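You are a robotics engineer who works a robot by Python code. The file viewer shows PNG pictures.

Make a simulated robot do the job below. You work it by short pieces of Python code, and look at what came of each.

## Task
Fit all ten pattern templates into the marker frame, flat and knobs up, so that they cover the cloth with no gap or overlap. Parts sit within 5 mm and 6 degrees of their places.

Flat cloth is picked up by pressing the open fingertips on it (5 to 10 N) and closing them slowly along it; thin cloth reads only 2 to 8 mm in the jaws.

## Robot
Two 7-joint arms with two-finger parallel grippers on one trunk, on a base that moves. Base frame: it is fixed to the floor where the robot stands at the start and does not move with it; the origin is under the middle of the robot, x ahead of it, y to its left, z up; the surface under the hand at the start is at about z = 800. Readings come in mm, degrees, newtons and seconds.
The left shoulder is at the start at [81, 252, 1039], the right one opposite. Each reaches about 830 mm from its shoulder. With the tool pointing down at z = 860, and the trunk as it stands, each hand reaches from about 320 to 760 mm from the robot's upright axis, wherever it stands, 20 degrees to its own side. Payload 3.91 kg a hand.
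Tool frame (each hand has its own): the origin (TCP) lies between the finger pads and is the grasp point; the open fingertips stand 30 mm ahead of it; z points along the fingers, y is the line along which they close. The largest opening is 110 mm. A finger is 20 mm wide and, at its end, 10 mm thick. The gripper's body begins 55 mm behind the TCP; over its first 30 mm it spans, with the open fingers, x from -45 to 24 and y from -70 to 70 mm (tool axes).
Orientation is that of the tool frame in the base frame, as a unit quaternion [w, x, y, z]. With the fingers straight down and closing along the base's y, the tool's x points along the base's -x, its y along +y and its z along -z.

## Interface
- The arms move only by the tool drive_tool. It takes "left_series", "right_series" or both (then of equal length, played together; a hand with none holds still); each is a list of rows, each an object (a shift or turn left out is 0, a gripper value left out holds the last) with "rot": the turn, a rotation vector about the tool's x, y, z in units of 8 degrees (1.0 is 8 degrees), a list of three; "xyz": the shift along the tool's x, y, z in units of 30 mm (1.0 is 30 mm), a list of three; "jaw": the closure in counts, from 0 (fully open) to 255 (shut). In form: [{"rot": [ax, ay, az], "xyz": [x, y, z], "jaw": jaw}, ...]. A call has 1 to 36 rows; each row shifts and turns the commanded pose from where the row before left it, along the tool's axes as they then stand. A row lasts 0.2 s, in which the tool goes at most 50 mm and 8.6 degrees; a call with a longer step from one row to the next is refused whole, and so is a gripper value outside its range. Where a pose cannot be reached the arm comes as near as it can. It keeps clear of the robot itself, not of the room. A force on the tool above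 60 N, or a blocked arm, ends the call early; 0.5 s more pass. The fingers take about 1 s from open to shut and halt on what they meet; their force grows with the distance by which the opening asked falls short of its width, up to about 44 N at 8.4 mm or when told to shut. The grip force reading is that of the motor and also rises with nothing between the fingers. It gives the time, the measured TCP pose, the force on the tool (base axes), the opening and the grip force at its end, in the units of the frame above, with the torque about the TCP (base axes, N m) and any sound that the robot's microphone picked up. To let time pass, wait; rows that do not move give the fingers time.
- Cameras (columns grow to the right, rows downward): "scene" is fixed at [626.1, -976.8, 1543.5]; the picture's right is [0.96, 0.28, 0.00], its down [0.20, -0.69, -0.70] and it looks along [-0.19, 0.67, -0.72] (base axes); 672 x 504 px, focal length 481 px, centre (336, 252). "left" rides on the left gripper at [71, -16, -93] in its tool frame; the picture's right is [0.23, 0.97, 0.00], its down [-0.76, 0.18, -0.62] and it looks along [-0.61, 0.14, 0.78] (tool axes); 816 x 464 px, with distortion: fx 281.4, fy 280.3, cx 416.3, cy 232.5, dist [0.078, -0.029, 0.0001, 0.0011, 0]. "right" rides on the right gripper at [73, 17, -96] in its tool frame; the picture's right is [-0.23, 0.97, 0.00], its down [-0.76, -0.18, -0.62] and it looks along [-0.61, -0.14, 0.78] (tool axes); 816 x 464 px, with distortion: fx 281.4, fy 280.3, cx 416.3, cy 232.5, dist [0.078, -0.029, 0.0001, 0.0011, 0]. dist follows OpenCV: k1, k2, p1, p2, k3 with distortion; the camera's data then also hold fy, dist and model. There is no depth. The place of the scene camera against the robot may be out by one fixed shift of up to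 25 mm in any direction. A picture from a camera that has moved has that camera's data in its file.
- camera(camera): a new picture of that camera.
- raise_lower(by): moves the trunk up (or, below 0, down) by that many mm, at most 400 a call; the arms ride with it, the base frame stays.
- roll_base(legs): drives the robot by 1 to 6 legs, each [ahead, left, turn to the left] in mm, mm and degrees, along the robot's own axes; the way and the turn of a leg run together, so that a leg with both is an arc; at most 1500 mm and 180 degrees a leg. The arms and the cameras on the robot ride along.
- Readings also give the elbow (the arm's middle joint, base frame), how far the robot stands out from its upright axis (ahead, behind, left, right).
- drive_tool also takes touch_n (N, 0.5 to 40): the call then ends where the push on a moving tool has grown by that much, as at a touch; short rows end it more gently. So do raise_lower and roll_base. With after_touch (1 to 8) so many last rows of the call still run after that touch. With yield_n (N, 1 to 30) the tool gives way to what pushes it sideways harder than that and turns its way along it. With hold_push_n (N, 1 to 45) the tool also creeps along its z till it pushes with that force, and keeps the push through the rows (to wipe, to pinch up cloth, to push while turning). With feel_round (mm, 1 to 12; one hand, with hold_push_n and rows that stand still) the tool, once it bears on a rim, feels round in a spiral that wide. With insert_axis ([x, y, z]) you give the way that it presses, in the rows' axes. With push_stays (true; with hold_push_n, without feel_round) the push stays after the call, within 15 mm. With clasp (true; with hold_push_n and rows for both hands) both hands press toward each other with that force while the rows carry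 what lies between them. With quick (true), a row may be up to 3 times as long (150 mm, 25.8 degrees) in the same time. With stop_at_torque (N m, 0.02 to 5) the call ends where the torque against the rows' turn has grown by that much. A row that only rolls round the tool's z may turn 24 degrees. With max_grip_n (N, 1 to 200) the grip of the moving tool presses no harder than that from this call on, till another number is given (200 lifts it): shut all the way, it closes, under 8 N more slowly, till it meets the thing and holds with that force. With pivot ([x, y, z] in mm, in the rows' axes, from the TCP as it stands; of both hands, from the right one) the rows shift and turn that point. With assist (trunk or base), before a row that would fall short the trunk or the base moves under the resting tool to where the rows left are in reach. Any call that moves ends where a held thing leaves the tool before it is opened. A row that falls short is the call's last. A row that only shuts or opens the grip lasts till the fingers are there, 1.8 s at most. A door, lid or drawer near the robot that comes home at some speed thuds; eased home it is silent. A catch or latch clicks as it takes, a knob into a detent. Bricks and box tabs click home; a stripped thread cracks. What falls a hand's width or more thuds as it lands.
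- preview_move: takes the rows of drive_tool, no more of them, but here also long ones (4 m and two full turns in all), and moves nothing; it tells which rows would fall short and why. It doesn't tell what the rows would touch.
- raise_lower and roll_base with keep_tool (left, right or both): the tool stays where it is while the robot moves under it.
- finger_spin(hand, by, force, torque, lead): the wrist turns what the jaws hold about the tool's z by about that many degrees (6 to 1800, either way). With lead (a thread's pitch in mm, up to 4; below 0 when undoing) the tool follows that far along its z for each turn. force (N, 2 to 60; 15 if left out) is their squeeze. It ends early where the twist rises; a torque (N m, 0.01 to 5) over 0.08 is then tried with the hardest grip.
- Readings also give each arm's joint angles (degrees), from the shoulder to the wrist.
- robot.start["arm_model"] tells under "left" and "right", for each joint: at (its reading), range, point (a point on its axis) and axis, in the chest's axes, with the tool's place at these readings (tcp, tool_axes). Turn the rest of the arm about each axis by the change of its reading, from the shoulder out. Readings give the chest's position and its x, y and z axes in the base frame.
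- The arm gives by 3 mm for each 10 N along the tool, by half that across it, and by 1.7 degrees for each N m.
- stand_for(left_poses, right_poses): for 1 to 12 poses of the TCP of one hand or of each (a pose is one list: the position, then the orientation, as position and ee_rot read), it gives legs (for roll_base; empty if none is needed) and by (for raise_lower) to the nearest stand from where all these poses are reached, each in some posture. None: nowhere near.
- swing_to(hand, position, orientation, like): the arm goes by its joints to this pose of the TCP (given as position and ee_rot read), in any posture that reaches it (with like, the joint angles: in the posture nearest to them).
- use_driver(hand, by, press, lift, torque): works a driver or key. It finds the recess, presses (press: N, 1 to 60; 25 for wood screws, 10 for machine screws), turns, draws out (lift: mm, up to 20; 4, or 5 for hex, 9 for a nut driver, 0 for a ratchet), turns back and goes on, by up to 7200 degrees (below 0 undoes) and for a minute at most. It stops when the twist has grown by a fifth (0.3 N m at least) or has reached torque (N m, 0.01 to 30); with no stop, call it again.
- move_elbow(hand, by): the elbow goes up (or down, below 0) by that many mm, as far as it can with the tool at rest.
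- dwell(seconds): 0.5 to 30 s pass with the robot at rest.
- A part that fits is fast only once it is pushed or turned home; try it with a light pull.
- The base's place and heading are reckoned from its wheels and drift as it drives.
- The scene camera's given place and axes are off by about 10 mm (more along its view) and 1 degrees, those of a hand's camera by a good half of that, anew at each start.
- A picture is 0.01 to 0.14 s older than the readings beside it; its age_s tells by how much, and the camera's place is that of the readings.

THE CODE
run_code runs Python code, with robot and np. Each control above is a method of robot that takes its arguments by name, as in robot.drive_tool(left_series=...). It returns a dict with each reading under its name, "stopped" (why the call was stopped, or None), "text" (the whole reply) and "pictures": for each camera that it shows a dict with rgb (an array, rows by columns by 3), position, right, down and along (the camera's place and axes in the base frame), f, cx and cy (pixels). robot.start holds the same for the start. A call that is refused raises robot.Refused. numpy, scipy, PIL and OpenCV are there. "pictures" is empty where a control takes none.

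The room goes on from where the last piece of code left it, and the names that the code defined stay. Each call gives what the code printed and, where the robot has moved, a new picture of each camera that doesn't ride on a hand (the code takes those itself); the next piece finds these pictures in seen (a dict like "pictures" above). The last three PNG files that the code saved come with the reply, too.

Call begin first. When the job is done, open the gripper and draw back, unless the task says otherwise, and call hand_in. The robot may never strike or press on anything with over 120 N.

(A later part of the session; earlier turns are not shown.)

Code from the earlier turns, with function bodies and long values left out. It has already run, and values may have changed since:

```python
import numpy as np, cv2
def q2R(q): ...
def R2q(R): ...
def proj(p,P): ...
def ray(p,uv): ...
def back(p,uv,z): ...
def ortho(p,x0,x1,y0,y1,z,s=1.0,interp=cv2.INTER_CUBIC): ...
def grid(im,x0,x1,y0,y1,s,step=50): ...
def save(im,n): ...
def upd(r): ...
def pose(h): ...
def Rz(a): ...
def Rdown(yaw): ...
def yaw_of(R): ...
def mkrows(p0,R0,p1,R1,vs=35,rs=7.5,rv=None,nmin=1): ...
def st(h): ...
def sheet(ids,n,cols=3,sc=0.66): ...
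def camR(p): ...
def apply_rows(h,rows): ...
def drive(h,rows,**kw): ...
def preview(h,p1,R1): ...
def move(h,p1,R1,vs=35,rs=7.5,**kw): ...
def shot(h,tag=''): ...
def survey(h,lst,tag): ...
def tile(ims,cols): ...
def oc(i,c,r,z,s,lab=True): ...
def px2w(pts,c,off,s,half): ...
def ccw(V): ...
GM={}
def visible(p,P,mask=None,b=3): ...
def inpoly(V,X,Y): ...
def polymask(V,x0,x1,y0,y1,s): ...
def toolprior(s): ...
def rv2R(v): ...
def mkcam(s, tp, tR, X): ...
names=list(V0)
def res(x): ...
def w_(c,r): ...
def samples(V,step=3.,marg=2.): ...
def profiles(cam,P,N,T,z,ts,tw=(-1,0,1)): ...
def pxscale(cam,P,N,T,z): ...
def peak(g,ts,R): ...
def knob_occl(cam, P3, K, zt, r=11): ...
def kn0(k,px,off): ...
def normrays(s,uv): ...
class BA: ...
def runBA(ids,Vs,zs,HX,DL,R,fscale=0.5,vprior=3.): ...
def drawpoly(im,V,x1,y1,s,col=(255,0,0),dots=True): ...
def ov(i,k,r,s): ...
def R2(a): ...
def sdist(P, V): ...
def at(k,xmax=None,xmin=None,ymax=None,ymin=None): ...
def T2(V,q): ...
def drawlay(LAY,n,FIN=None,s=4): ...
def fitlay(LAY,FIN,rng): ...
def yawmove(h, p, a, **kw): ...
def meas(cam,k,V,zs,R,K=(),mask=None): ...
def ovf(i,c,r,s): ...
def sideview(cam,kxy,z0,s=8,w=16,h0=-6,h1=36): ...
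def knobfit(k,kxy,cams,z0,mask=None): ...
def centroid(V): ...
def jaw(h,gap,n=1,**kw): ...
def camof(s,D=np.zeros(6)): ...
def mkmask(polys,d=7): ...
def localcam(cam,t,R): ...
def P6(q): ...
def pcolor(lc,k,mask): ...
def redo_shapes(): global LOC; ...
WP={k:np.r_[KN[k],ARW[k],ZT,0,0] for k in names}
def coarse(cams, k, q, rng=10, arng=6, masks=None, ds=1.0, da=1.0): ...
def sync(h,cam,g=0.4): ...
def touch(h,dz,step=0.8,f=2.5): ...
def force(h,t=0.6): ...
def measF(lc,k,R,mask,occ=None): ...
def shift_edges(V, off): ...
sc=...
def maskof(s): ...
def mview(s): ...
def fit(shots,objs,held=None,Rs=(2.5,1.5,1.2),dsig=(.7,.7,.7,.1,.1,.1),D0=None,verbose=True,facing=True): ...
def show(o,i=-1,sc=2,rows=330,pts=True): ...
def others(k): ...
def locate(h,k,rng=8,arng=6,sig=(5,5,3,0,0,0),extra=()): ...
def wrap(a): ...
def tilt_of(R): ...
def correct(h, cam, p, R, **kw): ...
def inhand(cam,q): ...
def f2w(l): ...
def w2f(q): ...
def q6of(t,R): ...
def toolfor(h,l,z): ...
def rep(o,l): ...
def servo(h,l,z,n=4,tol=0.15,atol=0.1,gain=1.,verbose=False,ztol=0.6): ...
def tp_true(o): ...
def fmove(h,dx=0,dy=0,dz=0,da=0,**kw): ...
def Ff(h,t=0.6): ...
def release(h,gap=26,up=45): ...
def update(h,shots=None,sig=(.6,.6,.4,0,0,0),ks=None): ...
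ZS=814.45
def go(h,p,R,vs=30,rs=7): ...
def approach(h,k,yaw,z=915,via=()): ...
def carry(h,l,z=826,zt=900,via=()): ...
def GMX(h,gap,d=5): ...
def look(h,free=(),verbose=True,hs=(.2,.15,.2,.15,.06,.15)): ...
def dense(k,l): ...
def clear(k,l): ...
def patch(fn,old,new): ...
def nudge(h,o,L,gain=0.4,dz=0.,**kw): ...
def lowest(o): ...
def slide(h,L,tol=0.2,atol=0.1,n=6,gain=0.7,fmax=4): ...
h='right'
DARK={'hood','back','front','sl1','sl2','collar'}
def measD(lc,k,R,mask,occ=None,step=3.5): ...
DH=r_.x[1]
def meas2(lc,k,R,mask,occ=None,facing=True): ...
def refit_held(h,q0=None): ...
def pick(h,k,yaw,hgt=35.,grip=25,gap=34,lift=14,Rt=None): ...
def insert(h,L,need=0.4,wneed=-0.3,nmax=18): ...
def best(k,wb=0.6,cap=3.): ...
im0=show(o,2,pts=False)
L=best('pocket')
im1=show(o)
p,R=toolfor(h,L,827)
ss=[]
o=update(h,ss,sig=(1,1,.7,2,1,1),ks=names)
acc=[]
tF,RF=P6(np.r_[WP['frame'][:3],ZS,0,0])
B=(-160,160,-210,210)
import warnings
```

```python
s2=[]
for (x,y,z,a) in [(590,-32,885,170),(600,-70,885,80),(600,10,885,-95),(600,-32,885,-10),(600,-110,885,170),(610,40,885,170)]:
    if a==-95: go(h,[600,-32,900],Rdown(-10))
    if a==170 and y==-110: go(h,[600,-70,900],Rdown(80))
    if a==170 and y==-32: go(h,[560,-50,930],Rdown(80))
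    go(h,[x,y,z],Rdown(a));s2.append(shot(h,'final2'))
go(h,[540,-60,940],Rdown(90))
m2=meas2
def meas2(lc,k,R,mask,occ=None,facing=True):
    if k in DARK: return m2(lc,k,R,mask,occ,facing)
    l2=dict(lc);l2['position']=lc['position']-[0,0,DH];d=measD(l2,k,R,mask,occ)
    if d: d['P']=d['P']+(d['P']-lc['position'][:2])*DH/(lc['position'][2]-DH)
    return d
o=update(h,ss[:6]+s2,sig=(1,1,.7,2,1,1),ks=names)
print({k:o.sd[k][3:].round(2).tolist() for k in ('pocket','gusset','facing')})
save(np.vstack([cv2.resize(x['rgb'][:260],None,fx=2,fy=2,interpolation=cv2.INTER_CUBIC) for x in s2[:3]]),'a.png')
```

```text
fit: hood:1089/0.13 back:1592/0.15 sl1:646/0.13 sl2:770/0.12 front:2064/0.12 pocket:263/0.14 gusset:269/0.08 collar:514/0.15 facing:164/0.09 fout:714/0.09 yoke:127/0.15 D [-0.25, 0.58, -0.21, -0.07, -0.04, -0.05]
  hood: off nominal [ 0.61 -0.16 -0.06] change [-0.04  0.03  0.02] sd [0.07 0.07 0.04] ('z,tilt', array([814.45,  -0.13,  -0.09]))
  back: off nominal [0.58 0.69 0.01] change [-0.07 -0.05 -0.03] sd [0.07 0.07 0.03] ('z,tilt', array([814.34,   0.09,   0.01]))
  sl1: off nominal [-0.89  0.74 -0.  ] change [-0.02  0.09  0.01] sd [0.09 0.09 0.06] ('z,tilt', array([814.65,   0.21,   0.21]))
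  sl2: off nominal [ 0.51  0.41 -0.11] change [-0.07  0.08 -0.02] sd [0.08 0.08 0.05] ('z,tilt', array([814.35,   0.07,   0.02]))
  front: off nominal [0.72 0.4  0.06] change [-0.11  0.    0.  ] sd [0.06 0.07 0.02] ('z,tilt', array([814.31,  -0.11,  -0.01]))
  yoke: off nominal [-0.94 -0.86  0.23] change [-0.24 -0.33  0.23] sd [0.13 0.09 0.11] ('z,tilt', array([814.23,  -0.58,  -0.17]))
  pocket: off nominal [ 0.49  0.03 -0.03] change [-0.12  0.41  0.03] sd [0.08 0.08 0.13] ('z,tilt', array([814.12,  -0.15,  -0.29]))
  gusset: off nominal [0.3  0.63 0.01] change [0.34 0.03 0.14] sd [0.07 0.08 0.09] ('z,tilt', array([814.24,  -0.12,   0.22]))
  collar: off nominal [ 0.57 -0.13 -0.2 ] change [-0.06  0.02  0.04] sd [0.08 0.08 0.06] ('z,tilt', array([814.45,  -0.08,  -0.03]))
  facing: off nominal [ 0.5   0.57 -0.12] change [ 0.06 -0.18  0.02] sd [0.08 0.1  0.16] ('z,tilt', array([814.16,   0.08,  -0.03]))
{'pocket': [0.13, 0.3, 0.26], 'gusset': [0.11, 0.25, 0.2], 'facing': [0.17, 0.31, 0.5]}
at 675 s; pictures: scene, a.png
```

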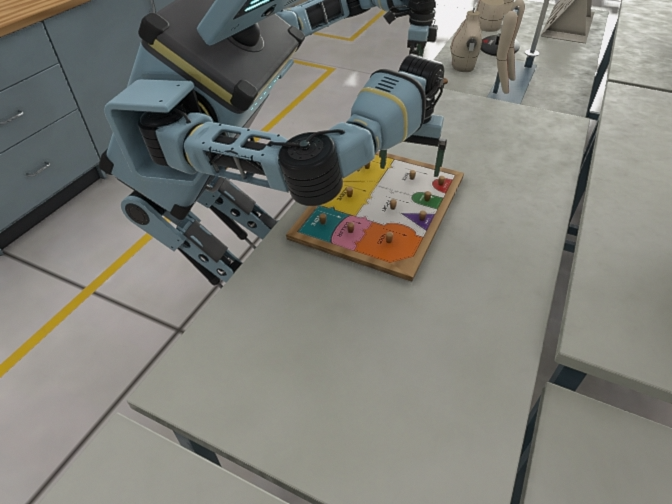

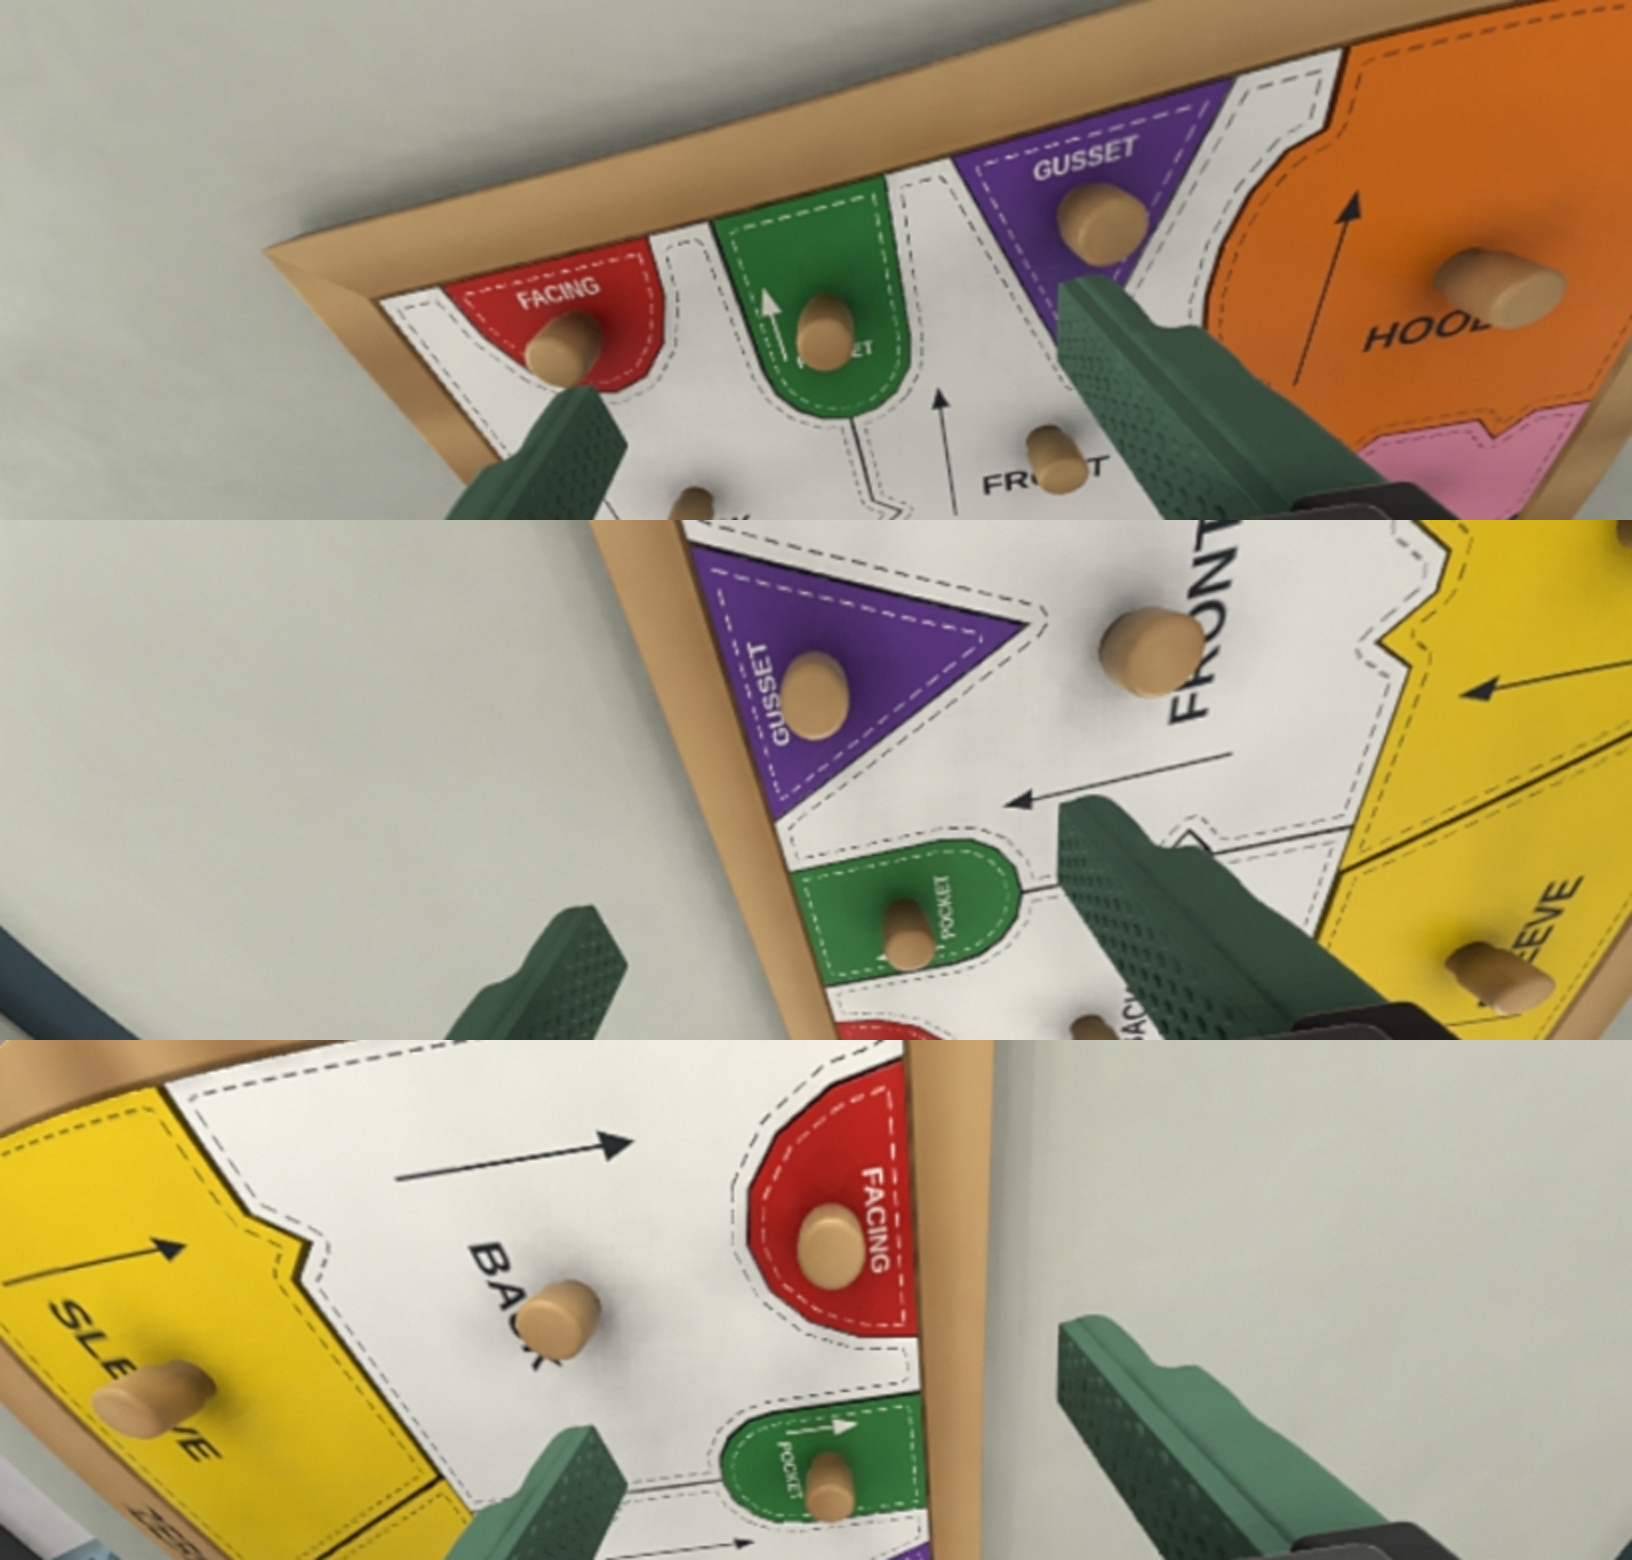

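```python
go(h,[470,-100,1000],Rdown(0))
upd(robot.dwell(seconds=8))
s=shot(h,'last');o=update(h,[s],ks=names)
go(h,[400,-430,1010],Rdown(0))
upd(robot.dwell(seconds=3))
print(st('right'));print(st('left'))
sc=robot.camera(camera='scene')['pictures']['scene']['rgb']
save(cv2.resize(sc[120:300,260:500],None,fx=5,fy=5,interpolation=cv2.INTER_CUBIC),'a.png')
```

```text
fit: hood:58/0.10 back:187/0.15 sl1:87/0.13 sl2:202/0.17 front:205/0.10 yoke:26/0.07 collar:65/0.12 facing:5/0.10 fout:98/0.10 D [0.41, -0.2, 0.11, -0.07, -0.04, -0.02]
  hood: off nominal [ 0.92 -0.66 -0.01] change [ 0.31 -0.49  0.05] sd [0.26 0.27 0.26] 
  back: off nominal [0.68 0.66 0.06] change [ 0.1  -0.03  0.04] sd [0.21 0.13 0.08] 
  sl1: off nominal [-0.78  0.48  0.1 ] change [ 0.11 -0.26  0.1 ] sd [0.22 0.17 0.16] 
  sl2: off nominal [0.65 0.33 0.03] change [ 0.14 -0.08  0.14] sd [0.14 0.18 0.09] 
  front: off nominal [0.95 0.34 0.12] change [ 0.23 -0.06  0.06] sd [0.18 0.16 0.08] 
  yoke: off nominal [-0.65 -0.86 -0.05] change [ 0.29  0.   -0.27] sd [0.18 0.59 0.2 ] 
  pocket: off nominal [ 0.49  0.03 -0.03] change [0. 0. 0.] sd [0.6 0.6 0.4] 
  gusset: off nominal [0.3  0.63 0.01] change [0. 0. 0.] sd [0.6 0.6 0.4] 
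  collar: off nominal [ 0.32 -0.44 -0.13] change [-0.25 -0.31  0.07] sd [0.2  0.28 0.23] 
  facing: off nominal [ 0.4   0.62 -0.13] change [-0.1   0.04 -0.01] sd [0.56 0.29 0.39] 
Traceback (most recent call last):
  File "code65", line 5, in <module>
    go(h,[400,-430,1010],Rdown(0))
    ~~^^^^^^^^^^^^^^^^^^^^^^^^^^^^
  File "code32", line 28, in go
    if 'every row' not in t: raise Exception(t)
                             ^^^^^^^^^^^^^^^^^^
Exception: right hand would fall short: row 6 (row 6: joint 6 at its end (1 is at the shoulder); short by 18.0 mm and 1.0 degrees; another posture of the arm reaches the last pose; with assist the robot looks for a place from which the rows are in reach)
at 687 s; pictures: scene
```

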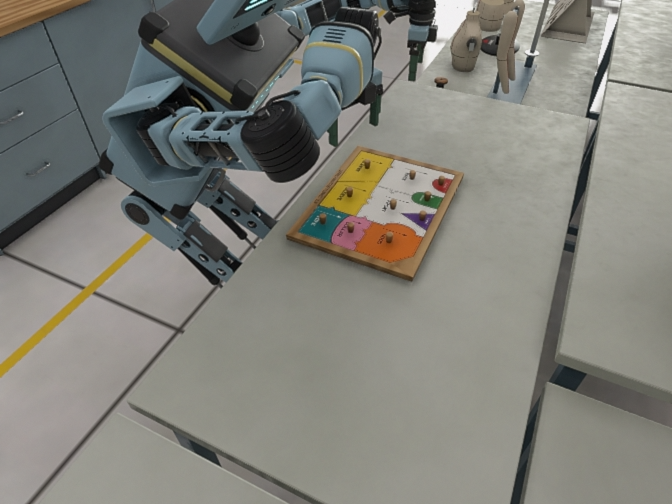

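```python
go(h,[470,-470,965],Rdown(0))
upd(robot.dwell(seconds=3))
print(st('right'));print(st('left'))
sc=robot.camera(camera='scene')['pictures']['scene']['rgb']
save(cv2.resize(sc[120:300,260:500],None,fx=5,fy=5,interpolation=cv2.INTER_CUBIC),'a.png')
```

```text
right p=[ 308.9 -443.   978.9] yaw=-19.45 tilt=0.11 F=[0.1, -0.2, -0.1] T=[0.0, 0.03, 0.02] gap=109.8 gf=0.1 q=[133, 97, -72, 130, 108, -111, 55] stop=None
left p=[479.8 359.9 979.6] yaw=-0.23 tilt=0.23 F=[0.5, -0.4, 0.0] T=[-0.02, -0.01, 0.03] gap=110.1 gf=0.1 q=[132, 64, -79, 106, 99, -107, 43] stop=None
at 693 s; pictures: scene, a.png
```

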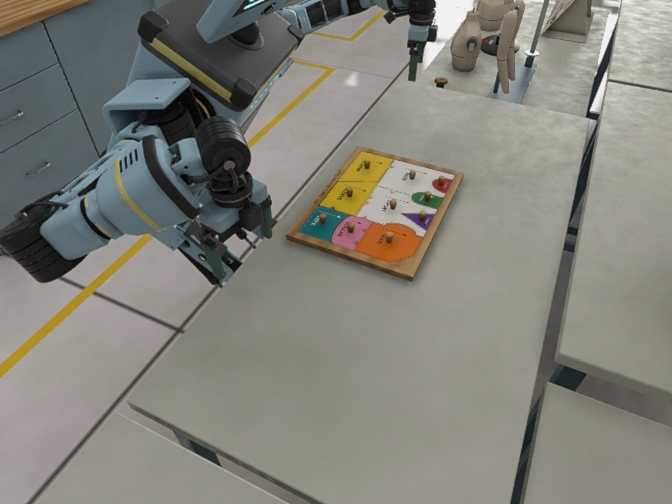

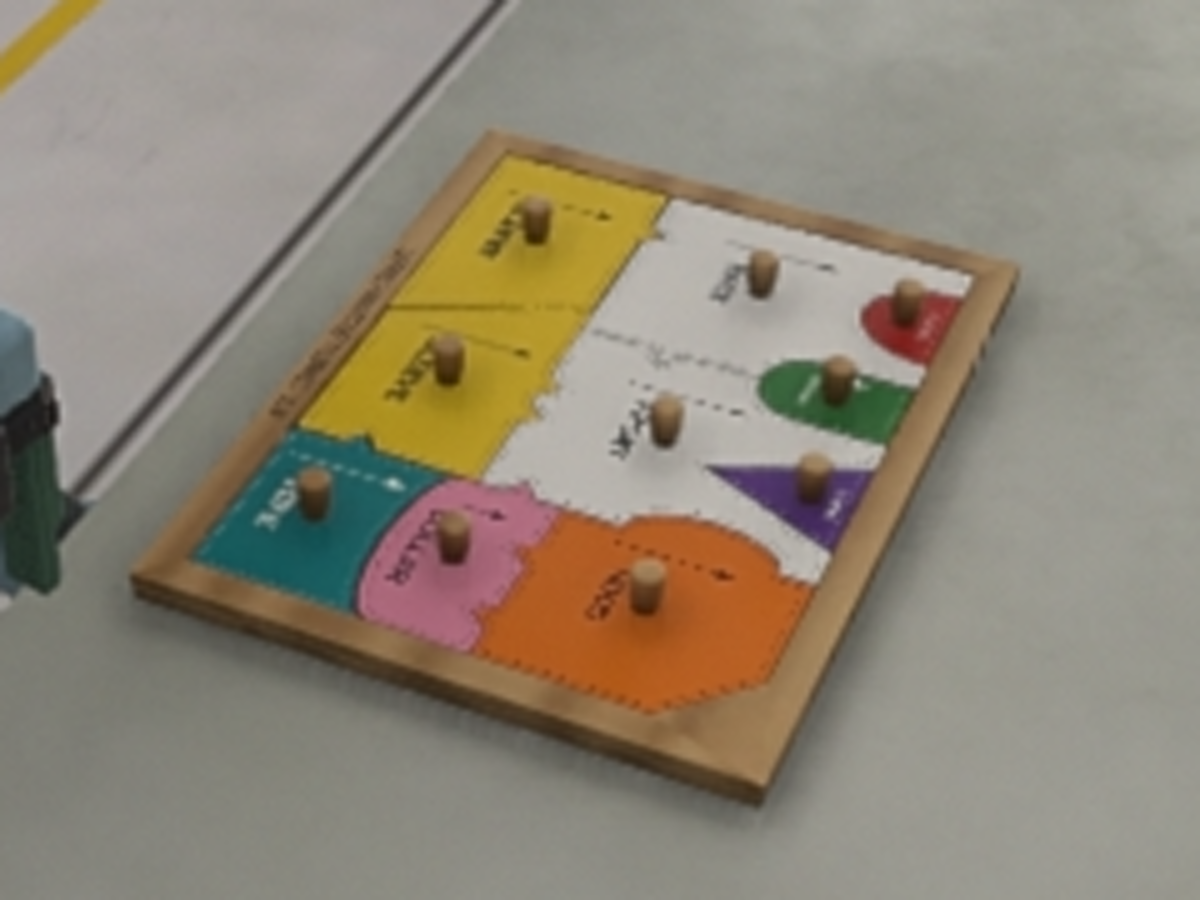

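Request:
hand_in()

```text
Handed in.
```

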